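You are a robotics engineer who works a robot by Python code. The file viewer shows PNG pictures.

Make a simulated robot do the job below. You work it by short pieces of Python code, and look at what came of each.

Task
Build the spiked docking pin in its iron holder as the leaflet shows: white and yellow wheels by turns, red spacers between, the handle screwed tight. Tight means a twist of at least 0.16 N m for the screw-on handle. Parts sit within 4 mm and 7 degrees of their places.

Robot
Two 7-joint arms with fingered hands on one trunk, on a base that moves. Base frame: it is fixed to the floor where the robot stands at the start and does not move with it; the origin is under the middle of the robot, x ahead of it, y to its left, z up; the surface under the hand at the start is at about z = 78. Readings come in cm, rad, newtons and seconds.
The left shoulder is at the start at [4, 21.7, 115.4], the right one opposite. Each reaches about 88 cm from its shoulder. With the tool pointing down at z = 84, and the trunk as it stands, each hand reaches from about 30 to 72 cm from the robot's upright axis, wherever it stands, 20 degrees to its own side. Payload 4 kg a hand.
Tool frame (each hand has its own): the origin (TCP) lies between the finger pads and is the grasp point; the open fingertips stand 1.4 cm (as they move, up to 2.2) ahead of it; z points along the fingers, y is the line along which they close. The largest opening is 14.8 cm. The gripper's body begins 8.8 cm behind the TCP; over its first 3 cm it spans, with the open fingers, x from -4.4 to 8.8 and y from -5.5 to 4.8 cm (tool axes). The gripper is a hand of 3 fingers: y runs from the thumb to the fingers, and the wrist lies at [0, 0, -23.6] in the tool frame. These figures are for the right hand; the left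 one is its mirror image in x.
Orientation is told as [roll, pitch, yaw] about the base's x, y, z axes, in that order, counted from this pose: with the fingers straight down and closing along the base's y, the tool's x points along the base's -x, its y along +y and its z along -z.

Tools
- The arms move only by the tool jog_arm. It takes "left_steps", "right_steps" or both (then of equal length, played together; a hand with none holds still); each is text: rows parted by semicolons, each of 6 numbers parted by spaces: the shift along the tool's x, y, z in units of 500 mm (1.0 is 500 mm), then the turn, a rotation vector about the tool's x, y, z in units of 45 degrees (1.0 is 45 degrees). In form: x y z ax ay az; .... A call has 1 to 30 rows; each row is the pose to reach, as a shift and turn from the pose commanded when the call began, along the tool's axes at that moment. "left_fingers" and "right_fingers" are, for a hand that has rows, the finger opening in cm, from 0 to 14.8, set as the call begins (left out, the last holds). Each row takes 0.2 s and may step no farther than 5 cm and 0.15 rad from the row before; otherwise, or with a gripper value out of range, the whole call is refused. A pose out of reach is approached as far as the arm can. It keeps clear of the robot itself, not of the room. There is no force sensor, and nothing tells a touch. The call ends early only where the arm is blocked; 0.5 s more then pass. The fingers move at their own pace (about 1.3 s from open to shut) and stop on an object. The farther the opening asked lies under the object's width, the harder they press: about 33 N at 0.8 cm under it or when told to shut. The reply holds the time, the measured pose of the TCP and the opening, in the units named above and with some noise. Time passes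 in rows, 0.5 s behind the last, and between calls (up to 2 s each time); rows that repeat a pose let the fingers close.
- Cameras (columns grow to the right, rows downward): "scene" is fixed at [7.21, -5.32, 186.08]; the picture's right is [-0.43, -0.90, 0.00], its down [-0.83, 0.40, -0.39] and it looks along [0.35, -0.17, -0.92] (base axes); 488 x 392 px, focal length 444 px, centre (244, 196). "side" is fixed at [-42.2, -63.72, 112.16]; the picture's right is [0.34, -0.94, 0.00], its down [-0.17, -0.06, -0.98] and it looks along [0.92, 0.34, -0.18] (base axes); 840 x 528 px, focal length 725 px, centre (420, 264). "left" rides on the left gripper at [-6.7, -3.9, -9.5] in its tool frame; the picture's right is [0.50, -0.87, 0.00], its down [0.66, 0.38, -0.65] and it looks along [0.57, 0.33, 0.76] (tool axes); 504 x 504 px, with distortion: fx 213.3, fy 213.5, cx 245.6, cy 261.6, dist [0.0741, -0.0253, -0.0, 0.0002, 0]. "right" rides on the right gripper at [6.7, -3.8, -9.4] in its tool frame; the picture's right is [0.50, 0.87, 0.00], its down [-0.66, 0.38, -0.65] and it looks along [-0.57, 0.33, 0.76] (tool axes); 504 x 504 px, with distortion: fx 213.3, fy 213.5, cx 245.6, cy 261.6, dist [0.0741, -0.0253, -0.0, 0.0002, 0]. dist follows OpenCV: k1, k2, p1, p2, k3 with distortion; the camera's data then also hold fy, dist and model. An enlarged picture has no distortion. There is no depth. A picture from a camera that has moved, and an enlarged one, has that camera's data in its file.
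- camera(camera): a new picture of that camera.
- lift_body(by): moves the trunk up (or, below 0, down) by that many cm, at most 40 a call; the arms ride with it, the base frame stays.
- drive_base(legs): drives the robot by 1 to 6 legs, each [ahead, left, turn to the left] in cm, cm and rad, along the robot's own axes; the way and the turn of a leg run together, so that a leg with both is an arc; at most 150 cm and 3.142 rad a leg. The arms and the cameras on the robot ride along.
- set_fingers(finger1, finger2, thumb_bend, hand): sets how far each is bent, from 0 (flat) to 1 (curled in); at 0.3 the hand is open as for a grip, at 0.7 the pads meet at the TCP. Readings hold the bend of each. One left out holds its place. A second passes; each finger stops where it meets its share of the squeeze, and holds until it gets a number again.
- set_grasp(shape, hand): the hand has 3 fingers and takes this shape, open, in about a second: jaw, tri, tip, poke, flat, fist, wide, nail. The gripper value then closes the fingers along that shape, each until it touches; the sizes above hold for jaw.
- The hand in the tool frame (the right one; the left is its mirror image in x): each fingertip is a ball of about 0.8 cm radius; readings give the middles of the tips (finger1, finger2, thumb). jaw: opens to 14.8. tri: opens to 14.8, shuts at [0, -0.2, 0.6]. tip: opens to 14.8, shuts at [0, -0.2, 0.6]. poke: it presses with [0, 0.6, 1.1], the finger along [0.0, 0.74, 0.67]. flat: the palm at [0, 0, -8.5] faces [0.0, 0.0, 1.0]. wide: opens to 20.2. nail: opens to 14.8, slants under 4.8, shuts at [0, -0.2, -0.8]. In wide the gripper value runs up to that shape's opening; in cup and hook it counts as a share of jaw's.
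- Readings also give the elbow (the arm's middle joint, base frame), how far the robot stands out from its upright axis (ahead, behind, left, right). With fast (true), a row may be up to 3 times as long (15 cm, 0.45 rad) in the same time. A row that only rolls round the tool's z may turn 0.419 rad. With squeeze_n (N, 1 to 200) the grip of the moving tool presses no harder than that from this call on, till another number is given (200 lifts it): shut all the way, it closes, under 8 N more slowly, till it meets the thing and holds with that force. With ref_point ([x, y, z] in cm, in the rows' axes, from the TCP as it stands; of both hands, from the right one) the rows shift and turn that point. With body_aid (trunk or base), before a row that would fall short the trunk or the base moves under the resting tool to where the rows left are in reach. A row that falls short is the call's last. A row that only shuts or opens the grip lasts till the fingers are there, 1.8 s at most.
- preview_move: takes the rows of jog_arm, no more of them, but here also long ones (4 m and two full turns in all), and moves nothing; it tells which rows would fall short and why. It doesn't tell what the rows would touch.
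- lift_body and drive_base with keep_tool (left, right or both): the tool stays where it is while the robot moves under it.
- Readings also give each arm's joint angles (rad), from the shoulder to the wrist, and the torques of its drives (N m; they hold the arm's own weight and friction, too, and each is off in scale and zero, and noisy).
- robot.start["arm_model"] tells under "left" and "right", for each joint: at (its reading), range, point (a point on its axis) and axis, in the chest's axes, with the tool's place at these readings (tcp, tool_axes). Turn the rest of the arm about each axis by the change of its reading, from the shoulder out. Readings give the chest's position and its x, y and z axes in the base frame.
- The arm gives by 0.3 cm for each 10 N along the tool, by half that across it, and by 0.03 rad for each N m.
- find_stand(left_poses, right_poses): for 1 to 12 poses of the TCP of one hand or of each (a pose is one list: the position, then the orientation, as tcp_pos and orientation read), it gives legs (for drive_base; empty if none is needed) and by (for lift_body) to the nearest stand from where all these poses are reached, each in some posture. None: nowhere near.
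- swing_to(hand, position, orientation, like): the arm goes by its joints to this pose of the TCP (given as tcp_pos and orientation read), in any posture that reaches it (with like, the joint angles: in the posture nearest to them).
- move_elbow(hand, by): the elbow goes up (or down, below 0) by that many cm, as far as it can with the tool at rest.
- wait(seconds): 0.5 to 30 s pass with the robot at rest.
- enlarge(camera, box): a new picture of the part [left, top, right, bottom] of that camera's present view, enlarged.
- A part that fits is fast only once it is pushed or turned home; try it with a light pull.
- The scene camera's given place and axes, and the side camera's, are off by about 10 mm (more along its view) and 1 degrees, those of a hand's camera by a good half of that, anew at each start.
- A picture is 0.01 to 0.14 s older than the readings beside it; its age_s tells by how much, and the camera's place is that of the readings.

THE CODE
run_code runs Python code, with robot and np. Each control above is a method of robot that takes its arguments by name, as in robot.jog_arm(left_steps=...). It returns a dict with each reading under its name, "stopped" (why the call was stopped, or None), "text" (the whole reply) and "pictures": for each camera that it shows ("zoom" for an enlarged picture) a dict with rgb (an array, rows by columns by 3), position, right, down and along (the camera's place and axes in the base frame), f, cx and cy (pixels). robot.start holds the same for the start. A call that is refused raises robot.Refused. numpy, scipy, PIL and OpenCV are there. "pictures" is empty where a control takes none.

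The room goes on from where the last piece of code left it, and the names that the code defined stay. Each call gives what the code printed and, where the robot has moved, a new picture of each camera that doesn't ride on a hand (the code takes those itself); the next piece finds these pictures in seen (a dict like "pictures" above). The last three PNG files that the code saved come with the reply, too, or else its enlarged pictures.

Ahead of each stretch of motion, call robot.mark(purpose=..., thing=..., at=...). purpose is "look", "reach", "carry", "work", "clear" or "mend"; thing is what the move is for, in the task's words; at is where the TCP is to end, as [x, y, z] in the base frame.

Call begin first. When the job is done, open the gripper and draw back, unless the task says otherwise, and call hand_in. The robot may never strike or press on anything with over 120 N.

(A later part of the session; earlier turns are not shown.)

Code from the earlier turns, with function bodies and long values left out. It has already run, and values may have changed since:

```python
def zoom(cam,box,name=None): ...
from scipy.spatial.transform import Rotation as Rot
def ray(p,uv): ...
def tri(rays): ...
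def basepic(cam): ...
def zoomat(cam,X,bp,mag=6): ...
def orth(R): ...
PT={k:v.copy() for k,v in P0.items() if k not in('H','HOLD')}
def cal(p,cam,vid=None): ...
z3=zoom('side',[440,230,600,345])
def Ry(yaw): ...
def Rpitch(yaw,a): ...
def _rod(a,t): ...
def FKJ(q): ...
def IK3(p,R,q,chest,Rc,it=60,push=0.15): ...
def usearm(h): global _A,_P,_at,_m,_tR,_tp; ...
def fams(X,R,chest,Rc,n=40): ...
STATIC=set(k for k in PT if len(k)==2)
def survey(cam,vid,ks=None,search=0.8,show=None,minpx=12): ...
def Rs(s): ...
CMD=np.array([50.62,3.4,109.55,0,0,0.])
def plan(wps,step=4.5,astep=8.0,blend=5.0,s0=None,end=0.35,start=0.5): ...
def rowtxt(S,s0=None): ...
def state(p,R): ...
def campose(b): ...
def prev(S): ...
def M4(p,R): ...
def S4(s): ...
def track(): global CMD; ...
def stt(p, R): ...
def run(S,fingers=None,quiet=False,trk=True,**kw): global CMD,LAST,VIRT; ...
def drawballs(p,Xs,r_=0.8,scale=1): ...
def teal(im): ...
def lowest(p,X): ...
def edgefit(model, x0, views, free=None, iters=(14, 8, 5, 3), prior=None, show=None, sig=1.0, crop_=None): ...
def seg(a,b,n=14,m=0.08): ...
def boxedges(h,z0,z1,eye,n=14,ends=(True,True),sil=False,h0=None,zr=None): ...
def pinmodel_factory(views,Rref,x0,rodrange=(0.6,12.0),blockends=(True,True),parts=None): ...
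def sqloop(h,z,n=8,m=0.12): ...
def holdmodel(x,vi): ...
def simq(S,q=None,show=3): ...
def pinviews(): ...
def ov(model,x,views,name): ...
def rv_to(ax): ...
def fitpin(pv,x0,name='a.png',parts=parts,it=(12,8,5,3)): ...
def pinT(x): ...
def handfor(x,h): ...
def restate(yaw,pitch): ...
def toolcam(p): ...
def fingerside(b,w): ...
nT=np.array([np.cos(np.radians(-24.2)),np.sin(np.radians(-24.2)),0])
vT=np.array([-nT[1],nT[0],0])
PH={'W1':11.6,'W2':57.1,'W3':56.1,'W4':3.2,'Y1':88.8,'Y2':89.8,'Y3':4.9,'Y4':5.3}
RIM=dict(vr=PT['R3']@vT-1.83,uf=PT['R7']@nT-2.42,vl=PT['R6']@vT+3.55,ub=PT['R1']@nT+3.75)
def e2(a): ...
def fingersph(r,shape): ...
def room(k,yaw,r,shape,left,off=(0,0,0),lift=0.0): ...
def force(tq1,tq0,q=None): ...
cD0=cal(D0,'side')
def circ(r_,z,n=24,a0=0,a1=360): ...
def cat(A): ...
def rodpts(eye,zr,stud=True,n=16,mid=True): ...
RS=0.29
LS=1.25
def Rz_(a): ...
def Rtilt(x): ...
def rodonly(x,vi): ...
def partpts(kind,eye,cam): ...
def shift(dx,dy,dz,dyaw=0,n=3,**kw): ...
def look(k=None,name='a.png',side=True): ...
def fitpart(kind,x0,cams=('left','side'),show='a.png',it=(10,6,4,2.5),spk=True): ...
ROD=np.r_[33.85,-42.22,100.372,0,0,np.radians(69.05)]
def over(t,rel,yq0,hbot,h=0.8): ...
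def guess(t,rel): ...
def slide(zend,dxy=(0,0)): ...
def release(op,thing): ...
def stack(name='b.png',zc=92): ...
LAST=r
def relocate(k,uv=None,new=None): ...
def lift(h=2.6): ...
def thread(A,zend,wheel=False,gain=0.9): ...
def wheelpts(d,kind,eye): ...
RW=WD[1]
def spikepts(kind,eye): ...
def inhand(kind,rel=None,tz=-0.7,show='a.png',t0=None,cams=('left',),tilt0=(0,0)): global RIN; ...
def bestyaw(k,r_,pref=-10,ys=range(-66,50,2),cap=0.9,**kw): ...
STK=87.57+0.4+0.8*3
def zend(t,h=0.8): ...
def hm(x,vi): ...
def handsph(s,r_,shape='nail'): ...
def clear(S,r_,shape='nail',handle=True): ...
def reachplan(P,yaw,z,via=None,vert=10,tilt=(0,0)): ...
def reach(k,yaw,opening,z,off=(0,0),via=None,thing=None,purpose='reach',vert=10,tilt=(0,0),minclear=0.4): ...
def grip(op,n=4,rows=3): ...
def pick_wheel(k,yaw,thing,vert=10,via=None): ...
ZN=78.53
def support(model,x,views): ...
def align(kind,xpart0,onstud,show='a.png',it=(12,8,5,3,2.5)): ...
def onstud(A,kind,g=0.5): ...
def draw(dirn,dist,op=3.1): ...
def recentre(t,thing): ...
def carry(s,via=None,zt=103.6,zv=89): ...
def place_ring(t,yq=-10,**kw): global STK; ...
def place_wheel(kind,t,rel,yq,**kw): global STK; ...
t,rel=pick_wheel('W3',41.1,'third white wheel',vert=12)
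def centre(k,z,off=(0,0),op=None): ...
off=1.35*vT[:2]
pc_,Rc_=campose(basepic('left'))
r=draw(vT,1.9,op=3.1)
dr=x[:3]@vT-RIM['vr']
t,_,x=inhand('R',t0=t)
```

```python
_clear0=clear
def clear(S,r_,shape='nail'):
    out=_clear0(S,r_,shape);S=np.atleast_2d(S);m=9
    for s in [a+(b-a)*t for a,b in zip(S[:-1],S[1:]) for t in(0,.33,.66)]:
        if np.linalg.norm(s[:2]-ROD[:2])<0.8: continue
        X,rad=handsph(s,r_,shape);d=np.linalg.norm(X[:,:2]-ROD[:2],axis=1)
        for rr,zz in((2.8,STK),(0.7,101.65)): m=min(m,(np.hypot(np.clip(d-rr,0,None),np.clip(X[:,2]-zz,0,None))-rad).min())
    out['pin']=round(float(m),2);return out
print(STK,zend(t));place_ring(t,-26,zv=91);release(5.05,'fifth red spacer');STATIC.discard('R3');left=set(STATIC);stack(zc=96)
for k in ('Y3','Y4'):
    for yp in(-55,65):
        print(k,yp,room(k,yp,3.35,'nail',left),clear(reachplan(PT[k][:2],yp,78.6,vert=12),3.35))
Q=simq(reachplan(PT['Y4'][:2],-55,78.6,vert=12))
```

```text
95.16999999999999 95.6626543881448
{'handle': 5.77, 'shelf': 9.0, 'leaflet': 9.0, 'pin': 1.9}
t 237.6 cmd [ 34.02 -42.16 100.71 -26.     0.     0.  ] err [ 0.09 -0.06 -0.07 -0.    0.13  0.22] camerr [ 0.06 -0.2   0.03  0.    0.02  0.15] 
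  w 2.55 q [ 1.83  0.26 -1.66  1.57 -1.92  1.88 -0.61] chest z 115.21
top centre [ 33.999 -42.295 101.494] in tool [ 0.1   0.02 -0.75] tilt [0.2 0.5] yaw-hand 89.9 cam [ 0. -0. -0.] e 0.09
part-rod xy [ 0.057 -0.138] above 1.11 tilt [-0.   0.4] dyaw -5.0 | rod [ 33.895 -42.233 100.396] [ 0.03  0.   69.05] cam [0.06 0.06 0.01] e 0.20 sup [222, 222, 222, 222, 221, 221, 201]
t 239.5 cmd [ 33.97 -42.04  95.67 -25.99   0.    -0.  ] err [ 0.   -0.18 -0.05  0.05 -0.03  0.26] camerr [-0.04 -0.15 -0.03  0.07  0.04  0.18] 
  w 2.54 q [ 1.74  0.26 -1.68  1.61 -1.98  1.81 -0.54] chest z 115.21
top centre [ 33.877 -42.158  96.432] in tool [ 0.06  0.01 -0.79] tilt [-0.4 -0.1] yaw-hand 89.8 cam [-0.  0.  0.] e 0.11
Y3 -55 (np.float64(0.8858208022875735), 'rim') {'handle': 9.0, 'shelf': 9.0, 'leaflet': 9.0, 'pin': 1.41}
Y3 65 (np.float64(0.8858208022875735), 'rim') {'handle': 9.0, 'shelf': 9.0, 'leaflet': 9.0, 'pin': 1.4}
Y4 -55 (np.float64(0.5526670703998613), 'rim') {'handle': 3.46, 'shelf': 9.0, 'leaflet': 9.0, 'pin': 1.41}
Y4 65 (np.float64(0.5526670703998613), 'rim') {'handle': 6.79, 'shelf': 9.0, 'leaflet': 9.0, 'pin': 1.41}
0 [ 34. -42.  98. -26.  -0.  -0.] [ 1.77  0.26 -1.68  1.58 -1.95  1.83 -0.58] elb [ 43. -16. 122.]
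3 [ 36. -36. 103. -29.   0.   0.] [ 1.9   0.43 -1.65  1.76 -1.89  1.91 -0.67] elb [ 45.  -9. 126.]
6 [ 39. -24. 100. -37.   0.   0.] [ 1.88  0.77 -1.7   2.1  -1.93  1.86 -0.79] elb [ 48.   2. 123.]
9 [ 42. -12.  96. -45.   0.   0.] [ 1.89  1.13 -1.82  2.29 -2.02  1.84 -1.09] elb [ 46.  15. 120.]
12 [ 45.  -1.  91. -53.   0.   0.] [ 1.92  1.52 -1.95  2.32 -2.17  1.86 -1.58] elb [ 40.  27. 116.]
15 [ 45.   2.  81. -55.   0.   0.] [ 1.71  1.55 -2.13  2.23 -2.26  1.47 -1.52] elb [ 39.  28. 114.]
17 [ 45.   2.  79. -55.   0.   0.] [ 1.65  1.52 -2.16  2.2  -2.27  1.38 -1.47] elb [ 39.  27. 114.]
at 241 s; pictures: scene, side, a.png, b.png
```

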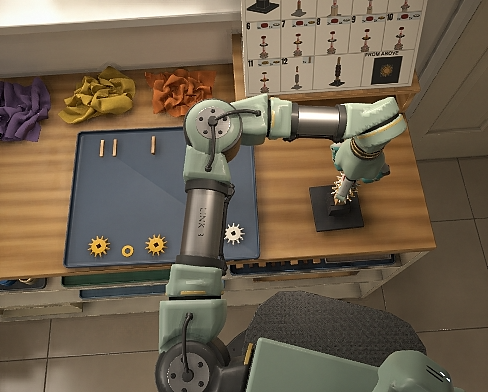

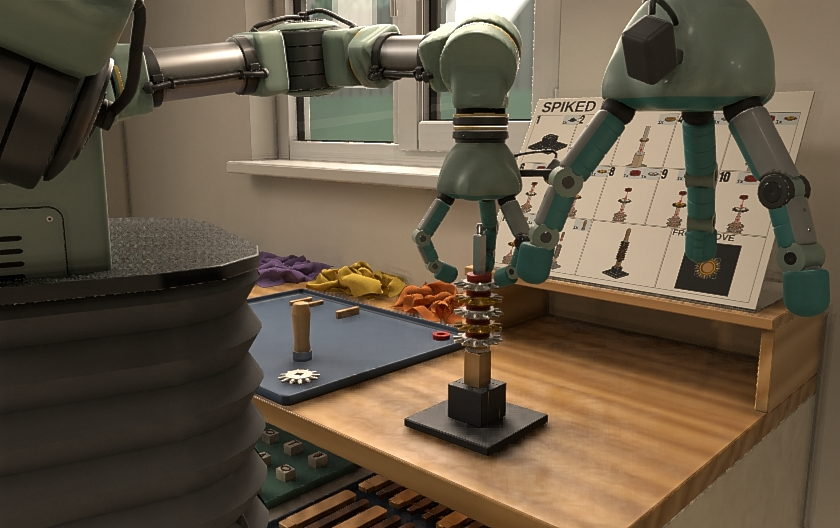

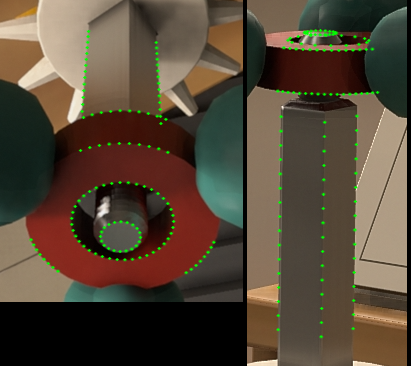

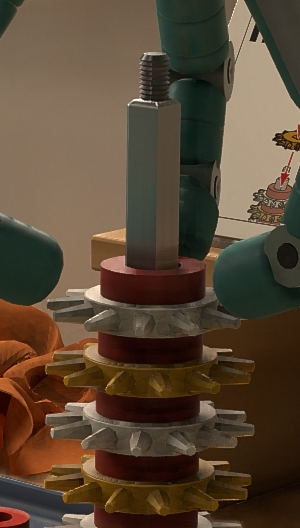

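```python
t,rel=pick_wheel('Y4',-54.7,'third yellow wheel',vert=12)
assert -0.7<t[2]<-0.35 and np.linalg.norm(t[:2])<0.35
place_wheel('Y',t,rel,9,zv=90);release(5.2,'third yellow wheel');STATIC.discard('Y4');left=set(STATIC);stack(zc=96)
```

```text
{'handle': 4.75, 'shelf': 9.0, 'leaflet': 9.0, 'pin': 1.41}
t 245.2 cmd [ 45.27   2.46  80.6  -54.7    0.     0.  ] err [ 0.04 -0.1  -0.09  0.02 -0.13  0.04] camerr [ 0.13 -0.09 -0.17  0.04  0.03 -0.  ] 
  w 5.0 q [ 1.64  1.55 -2.06  2.24 -2.27  1.47 -1.51] chest z 114.94
top centre [45.408  2.595 79.192] in tool [0.18 0.13 1.23] tilt [-0.2  0.5] yaw-hand 59.8 cam [ 0.  0. -0.] e 0.29
centre: d [0.   0.22] true z 80.49 cmd z 80.59
top centre [45.363  2.671 79.24 ] in tool [-0.02  0.13 -0.51] tilt [ 0.2 -0.1] yaw-hand 60.6 cam [-0. -0.  0.] e 0.25
w 3.84 [[-2.34, 1.34, -0.85], [2.45, 1.29, -0.8], [-0.03, -2.85, -0.83]] 247.3
lifted w 3.85 [[-2.42, 1.4, -0.82], [2.31, 1.49, -0.88], [-0.03, -2.85, -0.83]]
top centre [45.224  2.793 81.666] in tool [ 0.12  0.08 -0.5 ] tilt [ 0.4 -0.3] yaw-hand 59.6 cam [-0. -0. -0.] e 0.25
{'handle': 5.37, 'shelf': 9.0, 'leaflet': 9.0, 'pin': 2.97}
t 253.0 cmd [ 34.07 -42.13 102.42   9.68   0.     0.  ] err [-0.08  0.05 -0.1  -0.02  0.11  0.17] camerr [-0.13 -0.05 -0.07 -0.    0.2   0.05] 
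  w 3.84 q [ 1.85  0.26 -1.62  1.56 -1.94  1.94 -0.02] chest z 114.96
top centre [ 33.838 -42.113 102.861] in tool [ 0.09  0.09 -0.5 ] tilt [0.4 0.3] yaw-hand 59.5 cam [-0. -0. -0.] e 0.22
part-rod xy [0.014 0.115] above 2.57 tilt [-0.2  0.9] dyaw 0.5 | rod [ 33.888 -42.233 100.361] [ 0.01 -0.01 69.14] cam [-0.06  0.01 -0.07] e 0.23 sup [207, 195, 187, 184, 183, 181, 181]
top centre [ 33.985 -42.065 101.455] in tool [ 0.08  0.08 -0.52] tilt [0.3 0.3] yaw-hand 59.5 cam [ 0.  0. -0.] e 0.28
part-rod xy [0.064 0.091] above 1.11 tilt [0.4 0.2] dyaw 0.8 | rod [ 33.893 -42.231 100.363] [-0.01 -0.01 69.13] cam [0.08 0.05 0.05] e 0.26 sup [212, 212, 212, 212, 212, 210, 195]
t 255.7 cmd [ 34.   -42.28  96.72   9.08  -0.    -0.02] err [-0.13 -0.1  -0.11  0.17  0.26  0.14] camerr [-0.09  0.03 -0.06  0.09  0.25  0.19] 
  w 3.84 q [ 1.74  0.26 -1.65  1.6  -1.99  1.86  0.04] chest z 114.96
top centre [ 33.796 -42.173  97.134] in tool [ 0.11  0.1  -0.48] tilt [0.6 1. ] yaw-hand 59.4 cam [0. 0. 0.] e 0.31
at 257 s; pictures: scene, side, a.png, b.png
```

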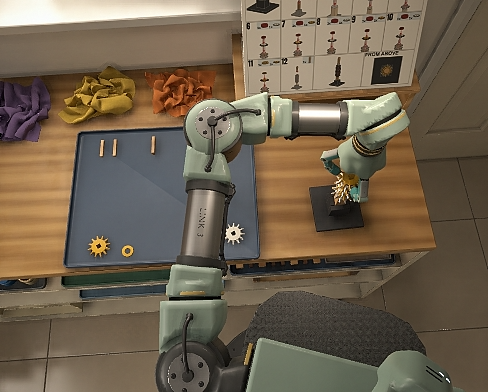

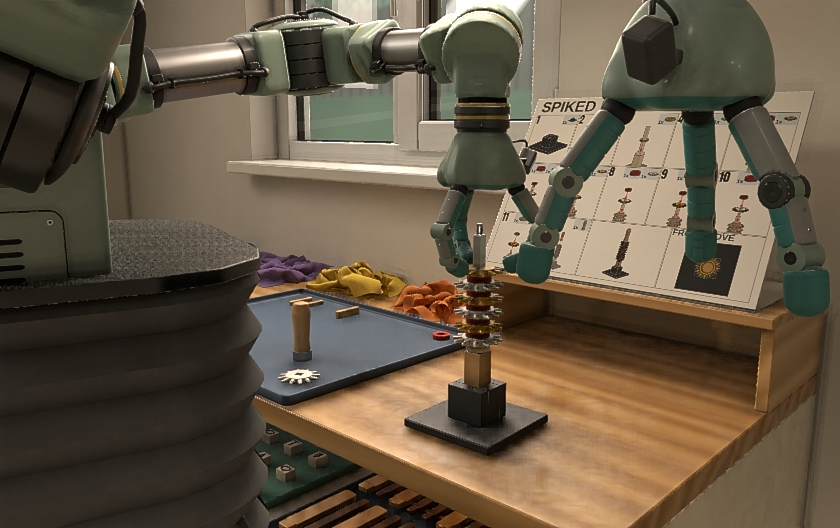

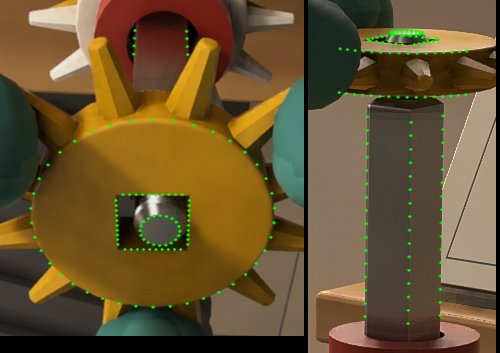

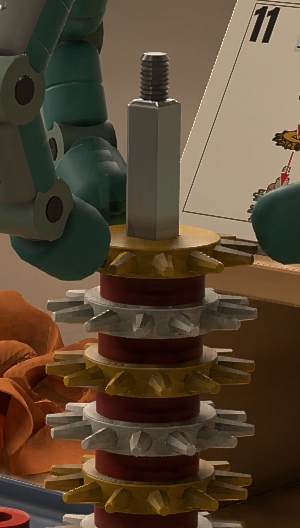

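```python
off=1.0*nT[:2];S=reachplan(PT['R7'][:2]+off,65.8,80.9,vert=9);txt=robot.preview_move(left_steps=rowtxt(S))['text'];print(txt[:300]);assert txt.startswith('every row')
r=reach('R7',65.8,None,80.9,off=off,thing='sixth red spacer',vert=9);centre('R7',78.63,off,op=4.0)
pc_,Rc_=campose(basepic('left'));t,_,x=inhand('R',t0=Rc_.T@(PT['R7']-pc_),show=None);print(Rs(CMD)@t@vT,Rs(CMD)@t@nT,LAST['left_fingertips']);look(None,'b.png',side=False)
```

```text
every row is in reach
left fingertips at the last pose, as now bent (base frame): [[40.8, -1.5, 81.4], [38.4, -6.8, 81.5], [44.3, -6.2, 81.5]]
{'handle': 1.79, 'shelf': 9.0, 'leaflet': 9.0, 'pin': 1.85}
t 260.6 cmd [41.2  -4.83 80.9  65.8   0.    0.  ] err [ 0.04  0.04 -0.12  0.18  0.11 -0.25] camerr [ 0.03  0.07 -0.23  0.12  0.07 -0.15] 
  w 5.05 q [ 1.31  1.35 -1.72  2.35 -2.37  1.59  0.86] chest z 115.14
top centre [40.368 -4.478 79.164] in tool [0.1  0.9  1.51] tilt [-0.  0.] yaw-hand 24.4 cam [ 0. -0.  0.] e 0.14
centre: d [ 0.05 -0.13] true z 80.76 cmd z 80.89
top centre [40.272 -4.352 79.329] in tool [-0.04  1.02 -0.55] tilt [-0.1  0.3] yaw-hand 0.2 cam [-0. -0. -0.] e 0.11
0.03832414805699695 -1.0218549748236356 [[-2.41, 1.34, -0.78], [2.51, 1.34, -0.77], [-0.01, -2.79, -0.8]]
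at 262 s; pictures: scene, side, b.png
```

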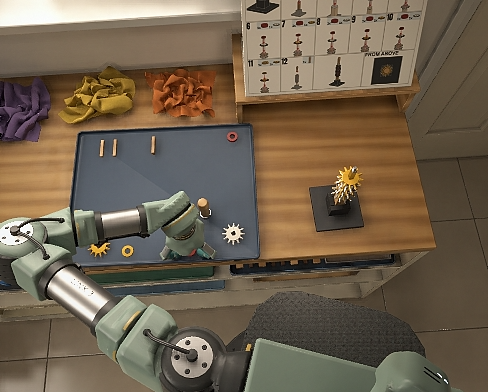

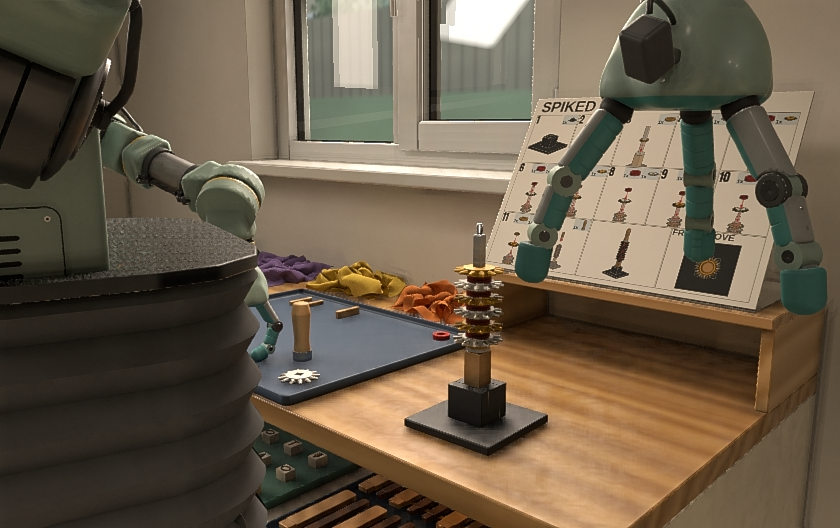

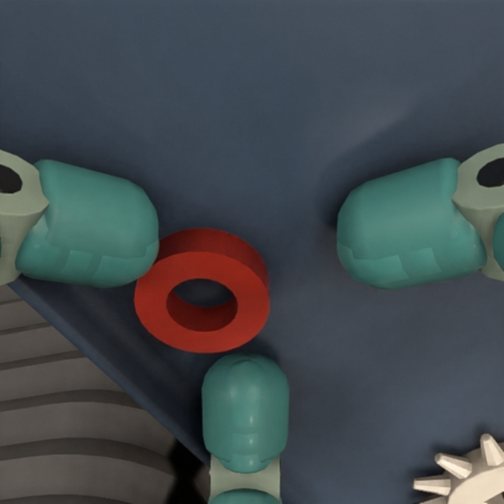

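```python
dirn=nT+0.3*vT;dirn/=np.linalg.norm(dirn);print(clear([CMD,CMD+np.r_[dirn*1.25,0,0,0]],2.8))
r=draw(dirn,1.25,op=3.1);print(r['left_fingertips'])
t,_,x=inhand('R',t0=t,show=None);dr=x[:3]@nT-RIM['uf'];print('from rim',dr)
assert dr>3.25
t=recentre(t,'sixth red spacer')
grip(2.15,3);robot.mark(purpose='carry',thing='sixth red spacer onto the pin',at=[34.0,-42.0,97.3])
lift();t,_,x=inhand('R',t0=t)
```

```text
{'handle': 1.87, 'shelf': 9.0, 'leaflet': 9.0, 'pin': 9.0}
t 263.9 cmd [42.49 -5.09 78.76 65.8   0.    0.  ] err [-0.1   0.05  0.01  0.18  0.11 -0.25] camerr [ 0.11 -0.06 -0.03  0.12  0.11 -0.24] 
  w 3.1 q [ 1.27  1.32 -1.72  2.28 -2.38  1.53  0.85] chest z 115.14
[[-2.07, 1.19, -0.78], [1.95, 1.21, -0.82], [0.01, -2.34, -0.81]]
top centre [41.739 -4.852 79.239] in tool [ 0.09  0.9  -0.5 ] tilt [-0.2  0.3] yaw-hand 0.2 cam [ 0. -0. -0.] e 0.14
from rim 3.9207581463330996
top centre [41.641 -4.853 79.233] in tool [-0.03 -0.01 -0.73] tilt [0.  0.2] yaw-hand 0.2 cam [ 0. -0. -0.] e 0.08
w 2.58 [[-1.68, 0.98, -0.88], [1.71, 1.0, -0.93], [0.13, -2.11, -0.9]] 266.3
lifted w 2.51 [[-1.73, 0.98, -0.85], [1.74, 1.02, -0.78], [0.13, -2.11, -0.9]]
top centre [41.636 -4.999 82.164] in tool [ 0.09 -0.05 -0.82] tilt [0.8 1.5] yaw-hand 0.2 cam [0. 0. 0.] e 0.08
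at 267 s; pictures: scene, side, a.png
```

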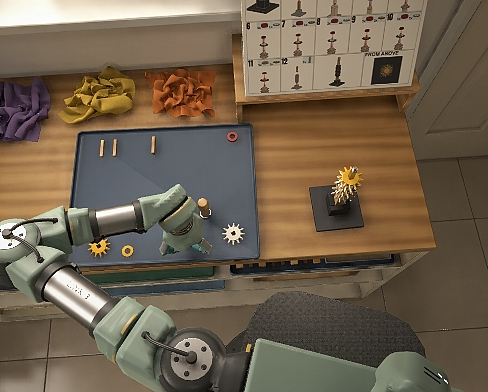

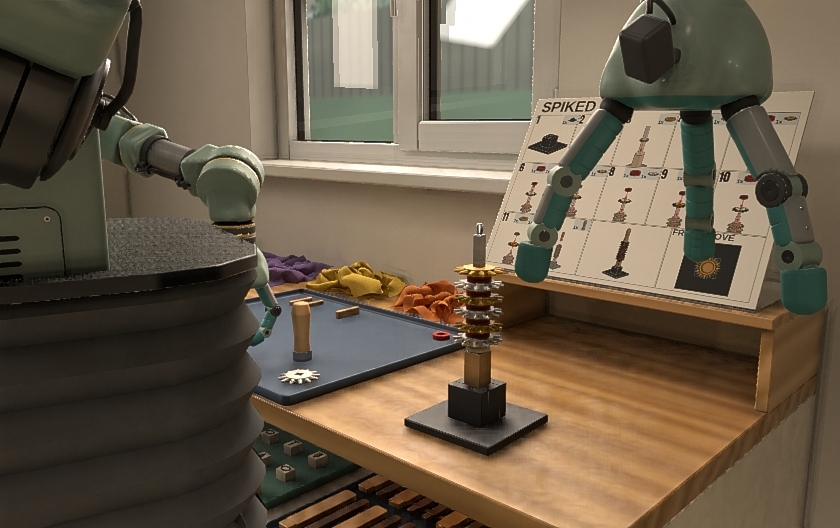

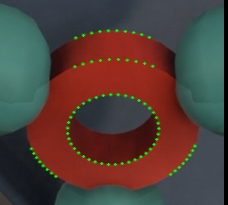

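```python
place_ring(t,-6,zv=90);release(5.05,'sixth red spacer');STATIC.discard('R7');left=set(STATIC);stack(zc=97)
for yp in(-72,48,18):
    print(yp,room('W4',yp,3.35,'nail',left),clear(reachplan(PT['W4'][:2],yp,78.6,vert=12),3.35),'place yaw',(69.3-(PH['W4']-yp)+45)%90-45)
```

```text
{'handle': 2.04, 'shelf': 9.0, 'leaflet': 9.0, 'pin': 1.89}
t 272.3 cmd [ 34.04 -42.02 100.66  -6.     0.     0.  ] err [-0.08 -0.09  0.    0.    0.    0.27] camerr [-0.05 -0.2   0.11  0.05 -0.02  0.15] 
  w 2.51 q [ 1.83  0.26 -1.64  1.58 -1.93  1.9  -0.26] chest z 114.84
top centre [ 33.852 -42.255 101.516] in tool [ 0.13 -0.05 -0.75] tilt [ 2. -0.] yaw-hand 89.9 cam [ 0.  0. -0.] e 0.12
part-rod xy [-0.048 -0.025] above 1.12 tilt [1.9 0. ] dyaw 14.8 | rod [ 33.893 -42.236 100.375] [-0.   -0.02 69.23] cam [0.02 0.01 0.04] e 0.23 sup [192, 191, 190, 189, 189, 174, 170]
t 274.0 cmd [ 34.07 -42.01  97.27  -5.98   0.01   0.01] err [-0.12  0.12 -0.05  0.01 -0.01  0.25] camerr [-0.01  0.06  0.01  0.06  0.03  0.11] 
  w 2.51 q [ 1.77  0.27 -1.66  1.61 -1.97  1.85 -0.22] chest z 114.84
top centre [ 33.963 -42.002  98.077] in tool [ 0.1  -0.07 -0.8 ] tilt [ 1.6 -0.4] yaw-hand 89.9 cam [ 0.  0. -0.] e 0.11
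-72 (np.float64(1.2612269781247194), 'rim') {'handle': 3.64, 'shelf': 9.0, 'leaflet': 9.0, 'pin': 1.78} place yaw -5.900000000000006
48 (np.float64(1.2612269781247194), 'rim') {'handle': 0.9, 'shelf': 9.0, 'leaflet': 9.0, 'pin': 1.78} place yaw 24.099999999999994
18 (np.float64(0.08874360845529328), 'rim') {'handle': 1.08, 'shelf': 9.0, 'leaflet': 9.0, 'pin': 1.75} place yaw -5.900000000000006
at 275 s; pictures: scene, side, a.png, b.png
```

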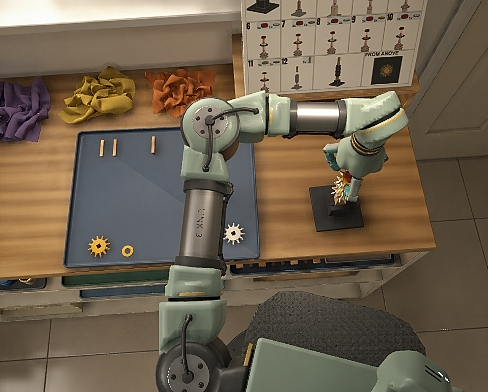

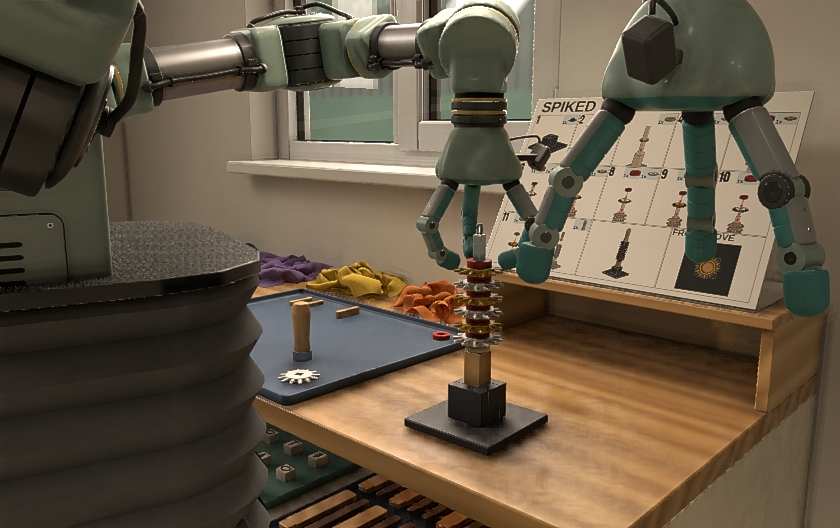

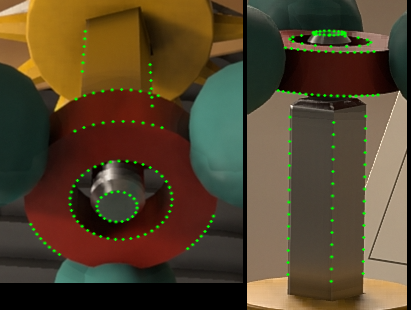

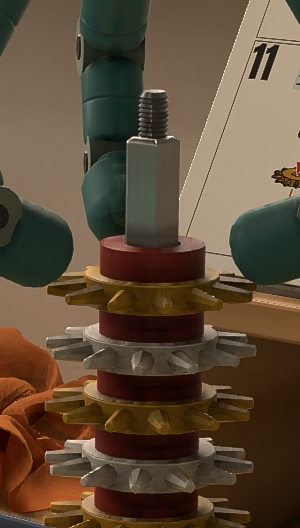

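```python
import inspect
def align(kind,xpart0,onstud,show='a.png',it=(12,8,5,3,2.5)):
    b=basepic('left');cb=cal(b,'left')
    zl=cal(zoomat('left',xpart0[:3]-[0,0,1.6],cb,3.4),'left');zs=cal(zoomat('side',xpart0[:3]-[0,0,1.5],cD0,6),'side');vs=[zl,zs]
    x0=np.r_[xpart0,ROD,0,0,0]
    ep=[Rtilt(x0[3:6]).T@(v['position']-x0[:3]) for v in vs];er=[Rtilt(x0[9:12]).T@(v['position']-x0[6:9]) for v in vs]
    pp=[partpts(kind,ep[i],c) for i,c in enumerate(('left','side'))]
    zb=min(xpart0[2]-ROD[2]-1.3,-0.3);zlo=STK-ROD[2]+0.35;zh=min(xpart0[2]-ROD[2]-(4.2 if kind in'WY' else 3),-0.5)
    def rp_(i,a,b_,stud,mid):
        if a-b_>0.3: return rodpts(er[i],(a,b_),stud=stud,mid=mid,n=int(np.clip((a-b_)*5,4,16)))
        return circ(RS,LS,20) if stud else (np.zeros((0,3)),np.zeros((0,3)))
    az=np.degrees(np.arctan2(er[0][1],er[0][0]));zw=STK-ROD[2]-(0.8 if kind in'WY' else 0)
    rp=[cat([rp_(0,zh,zlo,onstud,False),circ(RW,zw,24,az-75,az+80)]),rp_(1,zb,max(zlo,zb-4),True,True)]
    def model(x,vi):
        R1_=Rtilt(x[3:6]);R2_=Rtilt(x[9:12]);P=np.vstack([pp[vi][0]@R1_.T+x[:3],rp[vi][0]@R2_.T+x[6:9]]);T=np.vstack([pp[vi][1]@R1_.T,rp[vi][1]@R2_.T])
        return (P+x[12:15] if vi==0 else P),T
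    def prior(x): return np.r_[x[12:15]/0.15,(x[6:9]-ROD[:3])/[0.04,0.1,0.05],(x[9:11]-ROD[3:5])/0.002,(x[11]-ROD[5])/0.02,(x[3:5]-x0[3:5])/0.02,(x[5]-x0[5])/(0.03 if kind in'WY' else 1e-3)]
    c=[]
    for dc in([0.05,0.05,0.05],[0.05,0.17,0.05],[0.05,-0.07,0.05],[0.05,0.05,0.19],[0.05,0.05,-0.09],[0.17,0.05,0.05],[-0.07,0.05,0.05]):
        y=x0.copy();y[12:15]=dc;y[:3]-=dc;y,e=edgefit(model,y,vs,iters=it[1:],prior=prior);c.append((support(model,y,vs),y))
    c.sort(key=lambda a:-a[0]);x,e=edgefit(model,c[0][1],vs,iters=(2.5,),prior=prior,show=show,crop_=30)
    ax=Rtilt(x[9:12])[:,2];cc_=x[:3]-Rtilt(x[3:6])[:,2]*{'B':0.2}.get(kind,0.4);on=x[6:9]+ax*(cc_[2]-x[8])/ax[2]
    dy=(np.degrees(x[5]-x[11])+45)%90-45
    print('part-rod xy',(cc_-on)[:2].round(3),'above %.2f'%(x[2]-x[8]),'tilt',np.degrees(x[3:5]).round(1),'dyaw %.1f'%dy,'| rod',x[6:9],np.degrees(x[9:12]).round(2),'cam',x[12:15].round(2),'e %.2f'%e,'sup',[int(a[0]) for a in c])
    return dict(x=x,off=(cc_-on)[:2],h=x[2]-x[8],dyaw=dy,tilt=np.degrees(x[3:5]),e=e)
ROD[:2]=[33.893,-42.233];ROD[5]=np.radians(69.15)
t,rel=pick_wheel('W4',-71.8,'fourth white wheel',vert=12)
assert -0.7<t[2]<-0.35 and np.linalg.norm(t[:2])<0.35
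place_wheel('W',t,rel,-6,zv=91);release(5.2,'fourth white wheel');STATIC.discard('W4');left=set(STATIC);stack(zc=97)
for y,a in((108,138),(115,145),(122,152),(128,158)):
  for d in(1.0,1.3):
    o=d*e2(a);print(y,d,room('R1',y,2.8,'nail',left,off=o,lift=0.1),clear(reachplan(PT['R1'][:2]+o[:2],y,ZN,vert=16,via=[[54,-22,101,y*0.75]]),2.8))
```

```text
{'handle': 4.56, 'shelf': 9.0, 'leaflet': 9.0, 'pin': 1.75}
t 279.1 cmd [ 39.23 -15.83  80.6  -71.8    0.     0.  ] err [-0.08 -0.06  0.15 -0.24 -0.02  0.18] camerr [ 0.05 -0.15  0.16 -0.11  0.    0.2 ] 
  w 5.03 q [ 1.57  0.96 -1.98  2.26 -2.27  1.49 -1.2 ] chest z 114.77
top centre [ 39.424 -15.656  79.241] in tool [0.27 0.24 1.51] tilt [ 0.2 -0.4] yaw-hand 74.5 cam [-0. -0. -0.] e 0.22
centre: d [0.15 0.33] true z 80.77 cmd z 80.60
top centre [ 39.383 -15.613  79.152] in tool [ 0.02  0.07 -0.6 ] tilt [0.1 0.2] yaw-hand 75.1 cam [-0.  0.  0.] e 0.22
w 3.92 [[-2.47, 1.44, -0.72], [2.58, 1.39, -0.72], [-0.02, -2.96, -0.84]] 281.0
lifted w 3.86 [[-2.25, 1.34, -0.79], [2.32, 1.26, -0.85], [-0.02, -2.96, -0.84]]
top centre [ 39.471 -15.36   81.689] in tool [ 0.15 -0.05 -0.53] tilt [0.  0.7] yaw-hand 75.1 cam [ 0.  0. -0.] e 0.14
{'handle': 4.5, 'shelf': 9.0, 'leaflet': 9.0, 'pin': 2.89}
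t 286.7 cmd [ 34.1  -42.05 102.39  -5.96   0.     0.  ] err [ 0.08  0.08  0.03 -0.06  0.01 -0.23] camerr [ 0.1   0.1  -0.01 -0.07  0.13 -0.11] 
  w 3.86 q [ 1.86  0.26 -1.63  1.56 -1.92  1.93 -0.3 ] chest z 114.85
top centre [ 34.075 -41.999 102.923] in tool [ 0.12 -0.06 -0.54] tilt [-0.7  0.2] yaw-hand 74.9 cam [-0. -0.  0.] e 0.16
part-rod xy [0.123 0.156] above 2.67 tilt [-1.2  0.5] dyaw 0.0 | rod [ 33.898 -42.231 100.359] [-0.   -0.01 69.08] cam [ 0.05  0.07 -0.11] e 0.24 sup [199, 172, 172, 172, 171, 171, 171]
top centre [ 33.984 -42.222 101.254] in tool [ 0.12 -0.06 -0.54] tilt [-0.9  0.1] yaw-hand 74.8 cam [-0. -0. -0.] e 0.27
part-rod xy [ 0.053 -0.058] above 0.98 tilt [-1.2  0.1] dyaw 0.3 | rod [ 33.898 -42.231 100.373] [-0.04 -0.02 69.11] cam [ 0.07  0.04 -0.05] e 0.26 sup [207, 184, 182, 182, 181, 181, 174]
t 289.2 cmd [ 33.98 -42.1   98.28  -6.2    0.     0.  ] err [-0.09  0.03 -0.23  0.07  0.1   0.01] camerr [ 0.03  0.14 -0.21  0.09  0.05  0.14] 
  w 3.86 q [ 1.78  0.26 -1.65  1.6  -1.96  1.87 -0.24] chest z 114.85
top centre [ 33.924 -42.025  98.649] in tool [ 0.08 -0.08 -0.58] tilt [-0.5  0.3] yaw-hand 74.8 cam [ 0. -0. -0.] e 0.24
108 1.0 (np.float64(0.07044803751908968), 'rim') {'handle': 9.0, 'shelf': 0.7, 'leaflet': 2.34, 'pin': 1.71}
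108 1.3 (np.float64(0.1391125957576469), 'rim') {'handle': 9.0, 'shelf': 1.0, 'leaflet': 2.62, 'pin': 1.7}
115 1.0 (np.float64(0.10161428060558131), 'rim') {'handle': 9.0, 'shelf': 0.72, 'leaflet': 2.22, 'pin': 1.7}
115 1.3 (np.float64(0.14427253654833372), 'rim') {'handle': 9.0, 'shelf': 1.02, 'leaflet': 2.49, 'pin': 1.69}
122 1.0 (np.float64(0.18447047171648823), 'rim') {'handle': 9.0, 'shelf': 0.7, 'leaflet': 1.76, 'pin': 2.53}
122 1.3 (np.float64(0.2002018607973035), 'rim') {'handle': 9.0, 'shelf': 1.0, 'leaflet': 2.05, 'pin': 2.52}
128 1.0 (np.float64(0.30061611207232075), 'rim') {'handle': 9.0, 'shelf': 0.32, 'leaflet': 1.2, 'pin': 2.51}
128 1.3 (np.float64(0.29108031330725637), 'rim') {'handle': 9.0, 'shelf': 0.62, 'leaflet': 1.49, 'pin': 2.5}
at 290 s; pictures: scene, side, a.png, b.png
```

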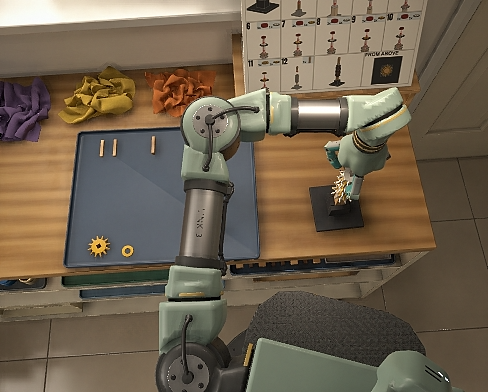

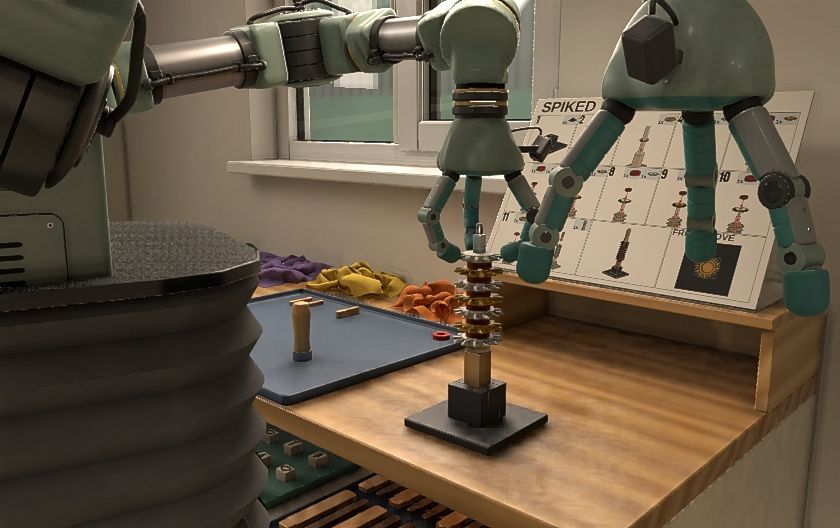

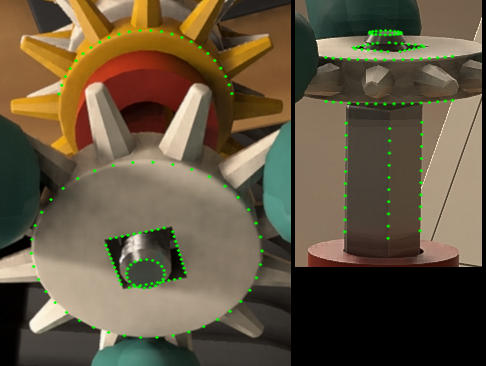

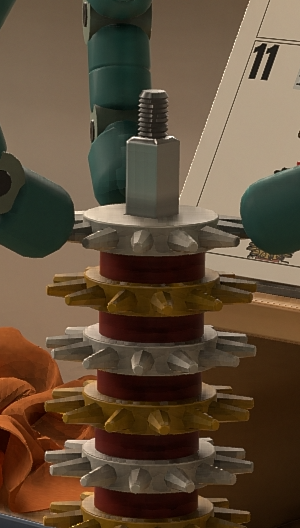

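```python
c2=cal(z2s,'scene') if 'z2s' in globals() else cal(zoom('scene',[205,20,325,116]),'scene');c3=cal(z3,'side')
X,e=tri([ray(c3,(166,170)),ray(c2,(125,333))]);print(X,e);SHC=np.r_[X[:2],0]
def lean(yaw,a,tl): R=Rot.from_rotvec(np.radians(tl)*np.cross([0,0,1],e2(a))).as_matrix()@Ry(yaw);return state(np.zeros(3),R)[3:]
Y1_=119;a=149;o=1.3*e2(a);e_=lean(Y1_,a,3);print(e_)
S=reachplan(PT['R1'][:2]+o[:2],e_[0],80.9,vert=14,via=[[53,-23,101,80]],tilt=tuple(e_[1:]))
print(len(S),clear(S,3.4),clear([np.r_[PT['R1'][:2]+o[:2],78.75,e_]]*2,2.8),room('R1',Y1_,2.8,'nail',left,off=o,lift=0.3))
print(robot.preview_move(left_steps=rowtxt(S))['text'][:200]);Q=simq(S,show=6)
```

```text
[ 67.023 -30.628  89.866] [0.009188691688615648, 0.009188691688638303]
[118.966   2.598   1.501]
22 {'handle': 9.0, 'shelf': 1.57, 'leaflet': 2.39, 'pin': 2.13} {'handle': 9.0, 'shelf': 1.7, 'leaflet': 2.62, 'pin': 9.0} (np.float64(0.30437710817408314), 'rim')
every row is in reach
left fingertips at the last pose, as now bent (base frame): [[60.0, -25.3, 81.3], [62.8, -30.4, 81.6], [65.9, -25.4, 81.6]]
0 [ 34. -42. 100.  -6.  -0.   0.] [ 1.82  0.25 -1.65  1.55 -1.94  1.9  -0.29] elb [ 43. -16. 124.]
6 [ 45. -33. 103.  35.   0.   0.] [ 1.86  0.56 -1.66  1.6  -1.98  1.99  0.13] elb [ 47.  -5. 124.]
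12 [ 54. -25. 100.  82.   0.   0.] [ 1.8   0.79 -1.65  1.57 -2.09  2.02  0.68] elb [ 48.   3. 121.]
18 [ 63. -27.  86. 119.   3.   2.] [ 1.48  0.67 -1.56  1.13 -2.19  1.75  1.15] elb [ 49.  -2. 112.]
21 [ 63. -27.  81. 119.   3.   2.] [ 1.38  0.64 -1.55  1.08 -2.19  1.64  1.17] elb [ 48.  -3. 109.]
at 290 s; pictures: scene, side, 1312_zoom.png
```

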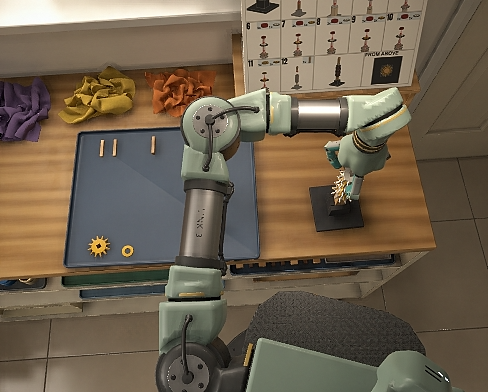

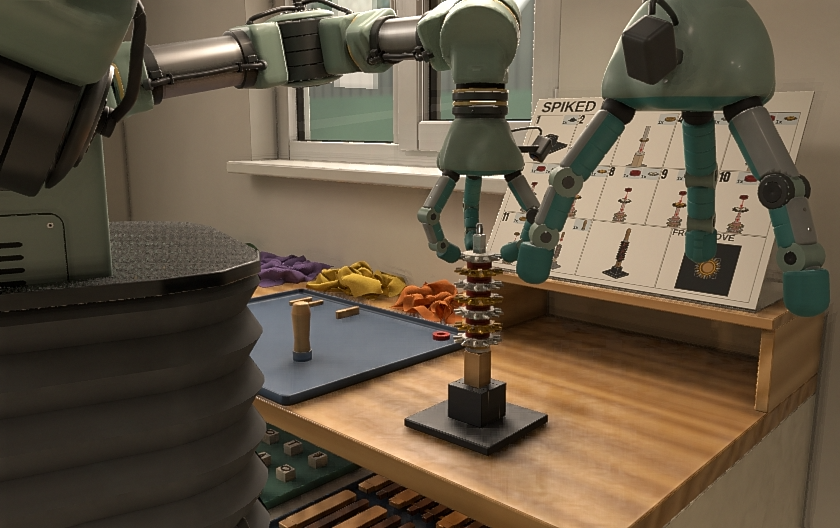

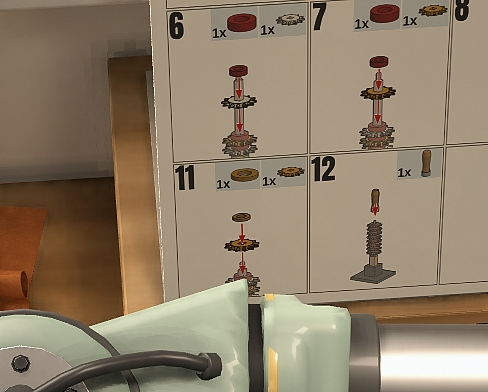

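```python
o=1.15*e2(a);e_=lean(Y1_,a,2.5)
r=reach('R1',e_[0],None,81.0,off=o[:2],thing='seventh red spacer',vert=14,via=[[53,-23,101,80]],tilt=tuple(e_[1:]))
centre('R1',78.74,o[:2],op=4.0)
pc_,Rc_=campose(basepic('left'));t,_,x=inhand('R',t0=Rc_.T@(PT['R1']-pc_),show=None);print(Rs(CMD)@t@e2(a),Rs(CMD)@t@e2(a+90),LAST['left_fingertips'],LAST['left_joint torques']);look(None,'b.png')
```

```text
{'handle': 9.0, 'shelf': 1.4, 'leaflet': 2.23, 'pin': 2.1}
t 295.2 cmd [ 63.09 -27.13  81.   118.98   2.16   1.25] err [ 0.01  0.1  -0.13  0.1  -0.09 -0.31] camerr [ 0.   -0.04 -0.09  0.13 -0.08 -0.21] 
  w 5.17 q [ 1.39  0.65 -1.56  1.1  -2.18  1.65  1.18] chest z 114.87
top centre [ 64.288 -27.809  79.208] in tool [ 1.07 -0.7   1.76] tilt [-0.3 -0.5] yaw-hand 61.2 cam [-0.  0.  0.] e 0.13
centre: d [ 0.21 -0.05] true z 80.96 cmd z 80.99
top centre [ 64.231 -27.749  79.308] in tool [ 1.06 -0.57 -0.48] tilt [-0.3 -0. ] yaw-hand 0.2 cam [-0.  0.  0.] e 0.11
-1.1780758247266376 0.03987782147096115 [[-2.31, 1.45, -0.78], [2.44, 1.41, -0.75], [0.07, -2.82, -0.71]] [20.33, 2.28, 6.74, 0.15, 0.01, 0.09, 0.01]
at 297 s; pictures: scene, side, b.png
```

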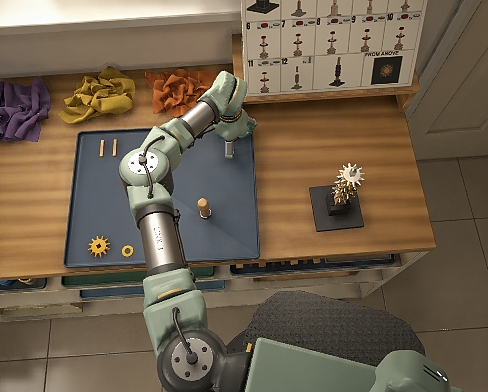

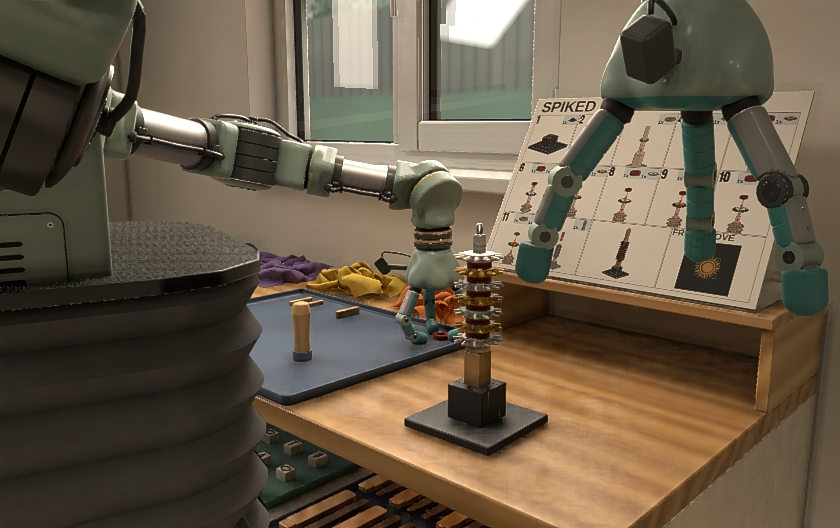

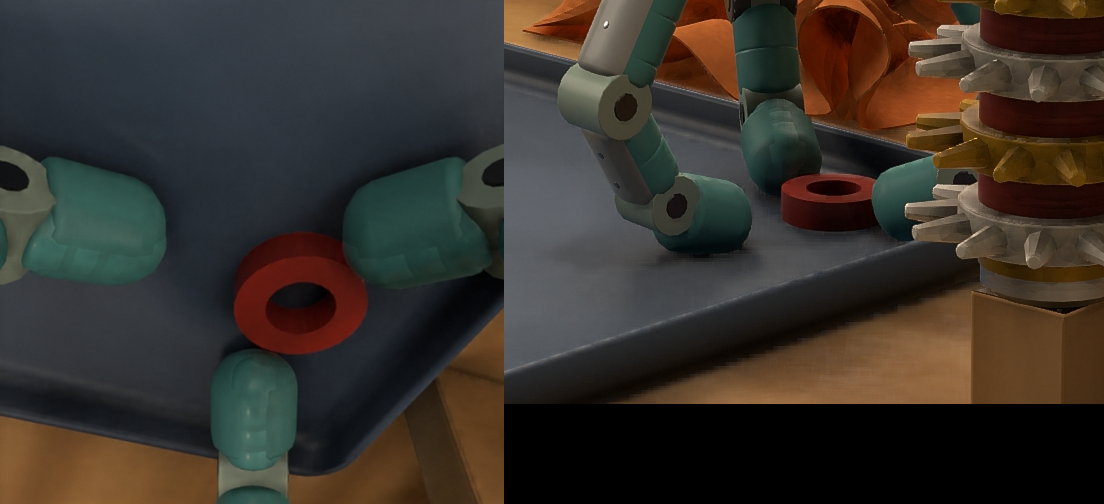

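```python
dirn=e2(140);end=np.r_[CMD[:3]+2.8*dirn-[0,0,0.1],CMD[3],0,0]
robot.mark(purpose='work',thing='seventh red spacer: draw it out of the corner',at=[float(v) for v in end[:3]])
r=run([CMD+(end-CMD)*np.r_[[w_]*2,w_**2,w_,w_**2,w_**2] for w_ in(0,0,0.15,0.45,0.75,0.93,1)],fingers=3.0,squeeze_n=8,trk=False);print(r['left_fingertips'])
t,_,x=inhand('R',t0=t,show=None);dr=np.linalg.norm((x[:3]-SHC)[:2]);print('from corner',dr)
assert dr>6.2
t=recentre(t,'seventh red spacer')
grip(2.15,3);robot.mark(purpose='carry',thing='seventh red spacer onto the pin',at=[34.0,-42.0,98.9])
lift();t,_,x=inhand('R',t0=t)
```

```text
t 299.9 cmd [ 61.12 -25.36  78.68 118.98   0.     0.  ] err [-0.07 -0.11  0.09 -0.04 -0.28 -0.15] camerr [-0.05 -0.03  0.16 -0.1  -0.3  -0.18] 
  w 2.89 q [ 1.35  0.69 -1.56  1.18 -2.18  1.64  1.22] chest z 114.87
[[-1.78, 0.97, -0.9], [1.93, 1.05, -0.73], [-0.01, -2.41, -0.85]]
top centre [ 61.919 -25.974  79.313] in tool [ 0.93 -0.46 -0.47] tilt [ 0.  -0.2] yaw-hand 0.2 cam [0. 0. 0.] e 0.13
from corner 6.907237287070995
top centre [ 62.028 -25.996  79.281] in tool [ 0.   -0.02 -0.73] tilt [-0.2 -0.3] yaw-hand 0.2 cam [ 0. -0. -0.] e 0.07
w 2.55 [[-1.74, 1.04, -0.87], [1.77, 0.99, -0.75], [-0.03, -2.02, -0.81]] 303.1
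lifted w 2.5 [[-1.74, 1.04, -0.87], [1.77, 0.99, -0.75], [-0.03, -2.02, -0.81]]
top centre [ 61.872 -26.067  81.809] in tool [ 0.06 -0.02 -0.8 ] tilt [-0.7  0. ] yaw-hand 0.3 cam [ 0. -0. -0.] e 0.25
at 304 s; pictures: scene, side, a.png
```

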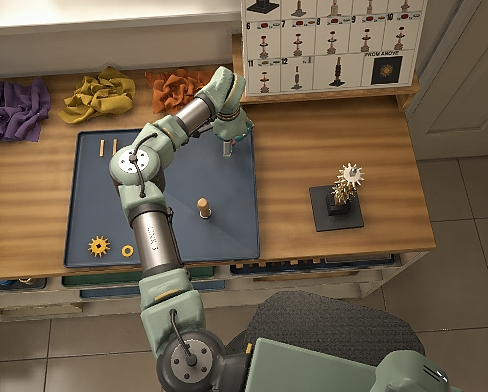

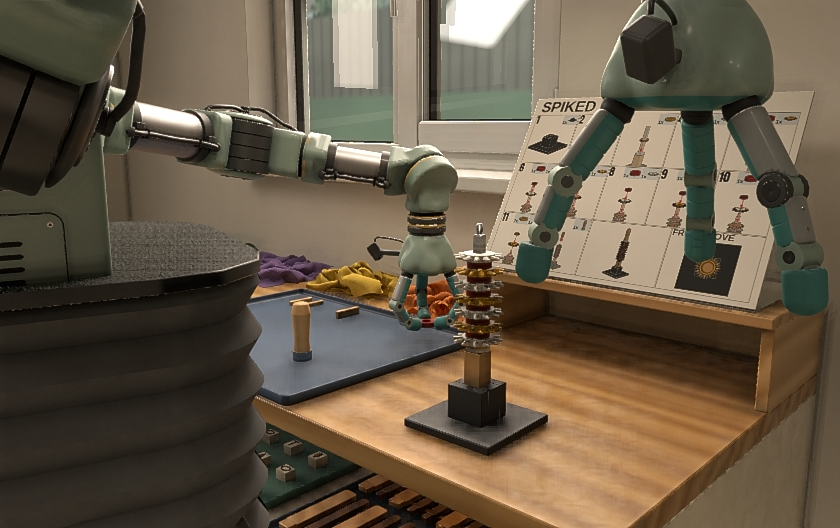

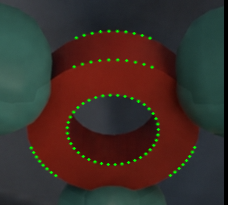

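```python
place_ring(t,104,zv=87,via=[[56,-25.5,92,115,0,0]]);release(5.05,'seventh red spacer');STATIC.discard('R1');left=set(STATIC);stack(zc=97)
print(STK,room('Y3',64.9,3.35,'nail',left),room('B1',66,2.75,'nail',left-{'Y3'},off=0.3*nT))
```

```text
{'handle': 9.0, 'shelf': 2.86, 'leaflet': 3.68, 'pin': 2.12}
t 308.6 cmd [ 33.91 -42.03 100.68 104.     0.     0.  ] err [-0.17  0.13 -0.11  0.04 -0.17  0.11] camerr [-0.18  0.13 -0.13 -0.02 -0.16  0.15] 
  w 2.57 q [ 1.7   0.26 -1.47  1.6  -2.16  2.1   1.59] chest z 115.27
top centre [ 33.75  -41.993 101.348] in tool [ 0.1 -0.  -0.8] tilt [-0.7  1.8] yaw-hand 89.9 cam [ 0.  0. -0.] e 0.17
part-rod xy [-0.133  0.283] above 1.03 tilt [-0.3  2.3] dyaw 35.0 | rod [ 33.893 -42.23  100.367] [ 0.05  0.02 69.05] cam [-0.02 -0.03 -0.02] e 0.20 sup [184, 184, 184, 180, 170, 169, 157]
t 310.2 cmd [ 34.02 -42.28  98.82 104.     0.02   0.01] err [-0.1  -0.   -0.04  0.08 -0.27  0.11] camerr [ 0.08  0.1  -0.05  0.02 -0.2   0.09] 
  w 2.52 q [ 1.67  0.26 -1.48  1.59 -2.18  2.07  1.6 ] chest z 115.27
top centre [ 34.108 -42.317  99.525] in tool [ 0.14  0.03 -0.75] tilt [-1.2 -1.4] yaw-hand 89.9 cam [-0. -0. -0.] e 0.12
99.16999999999997 (np.float64(0.8781614892376342), 'rim') (np.float64(0.14887032880601736), 'rim')
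at 312 s; pictures: scene, side, a.png, b.png
```

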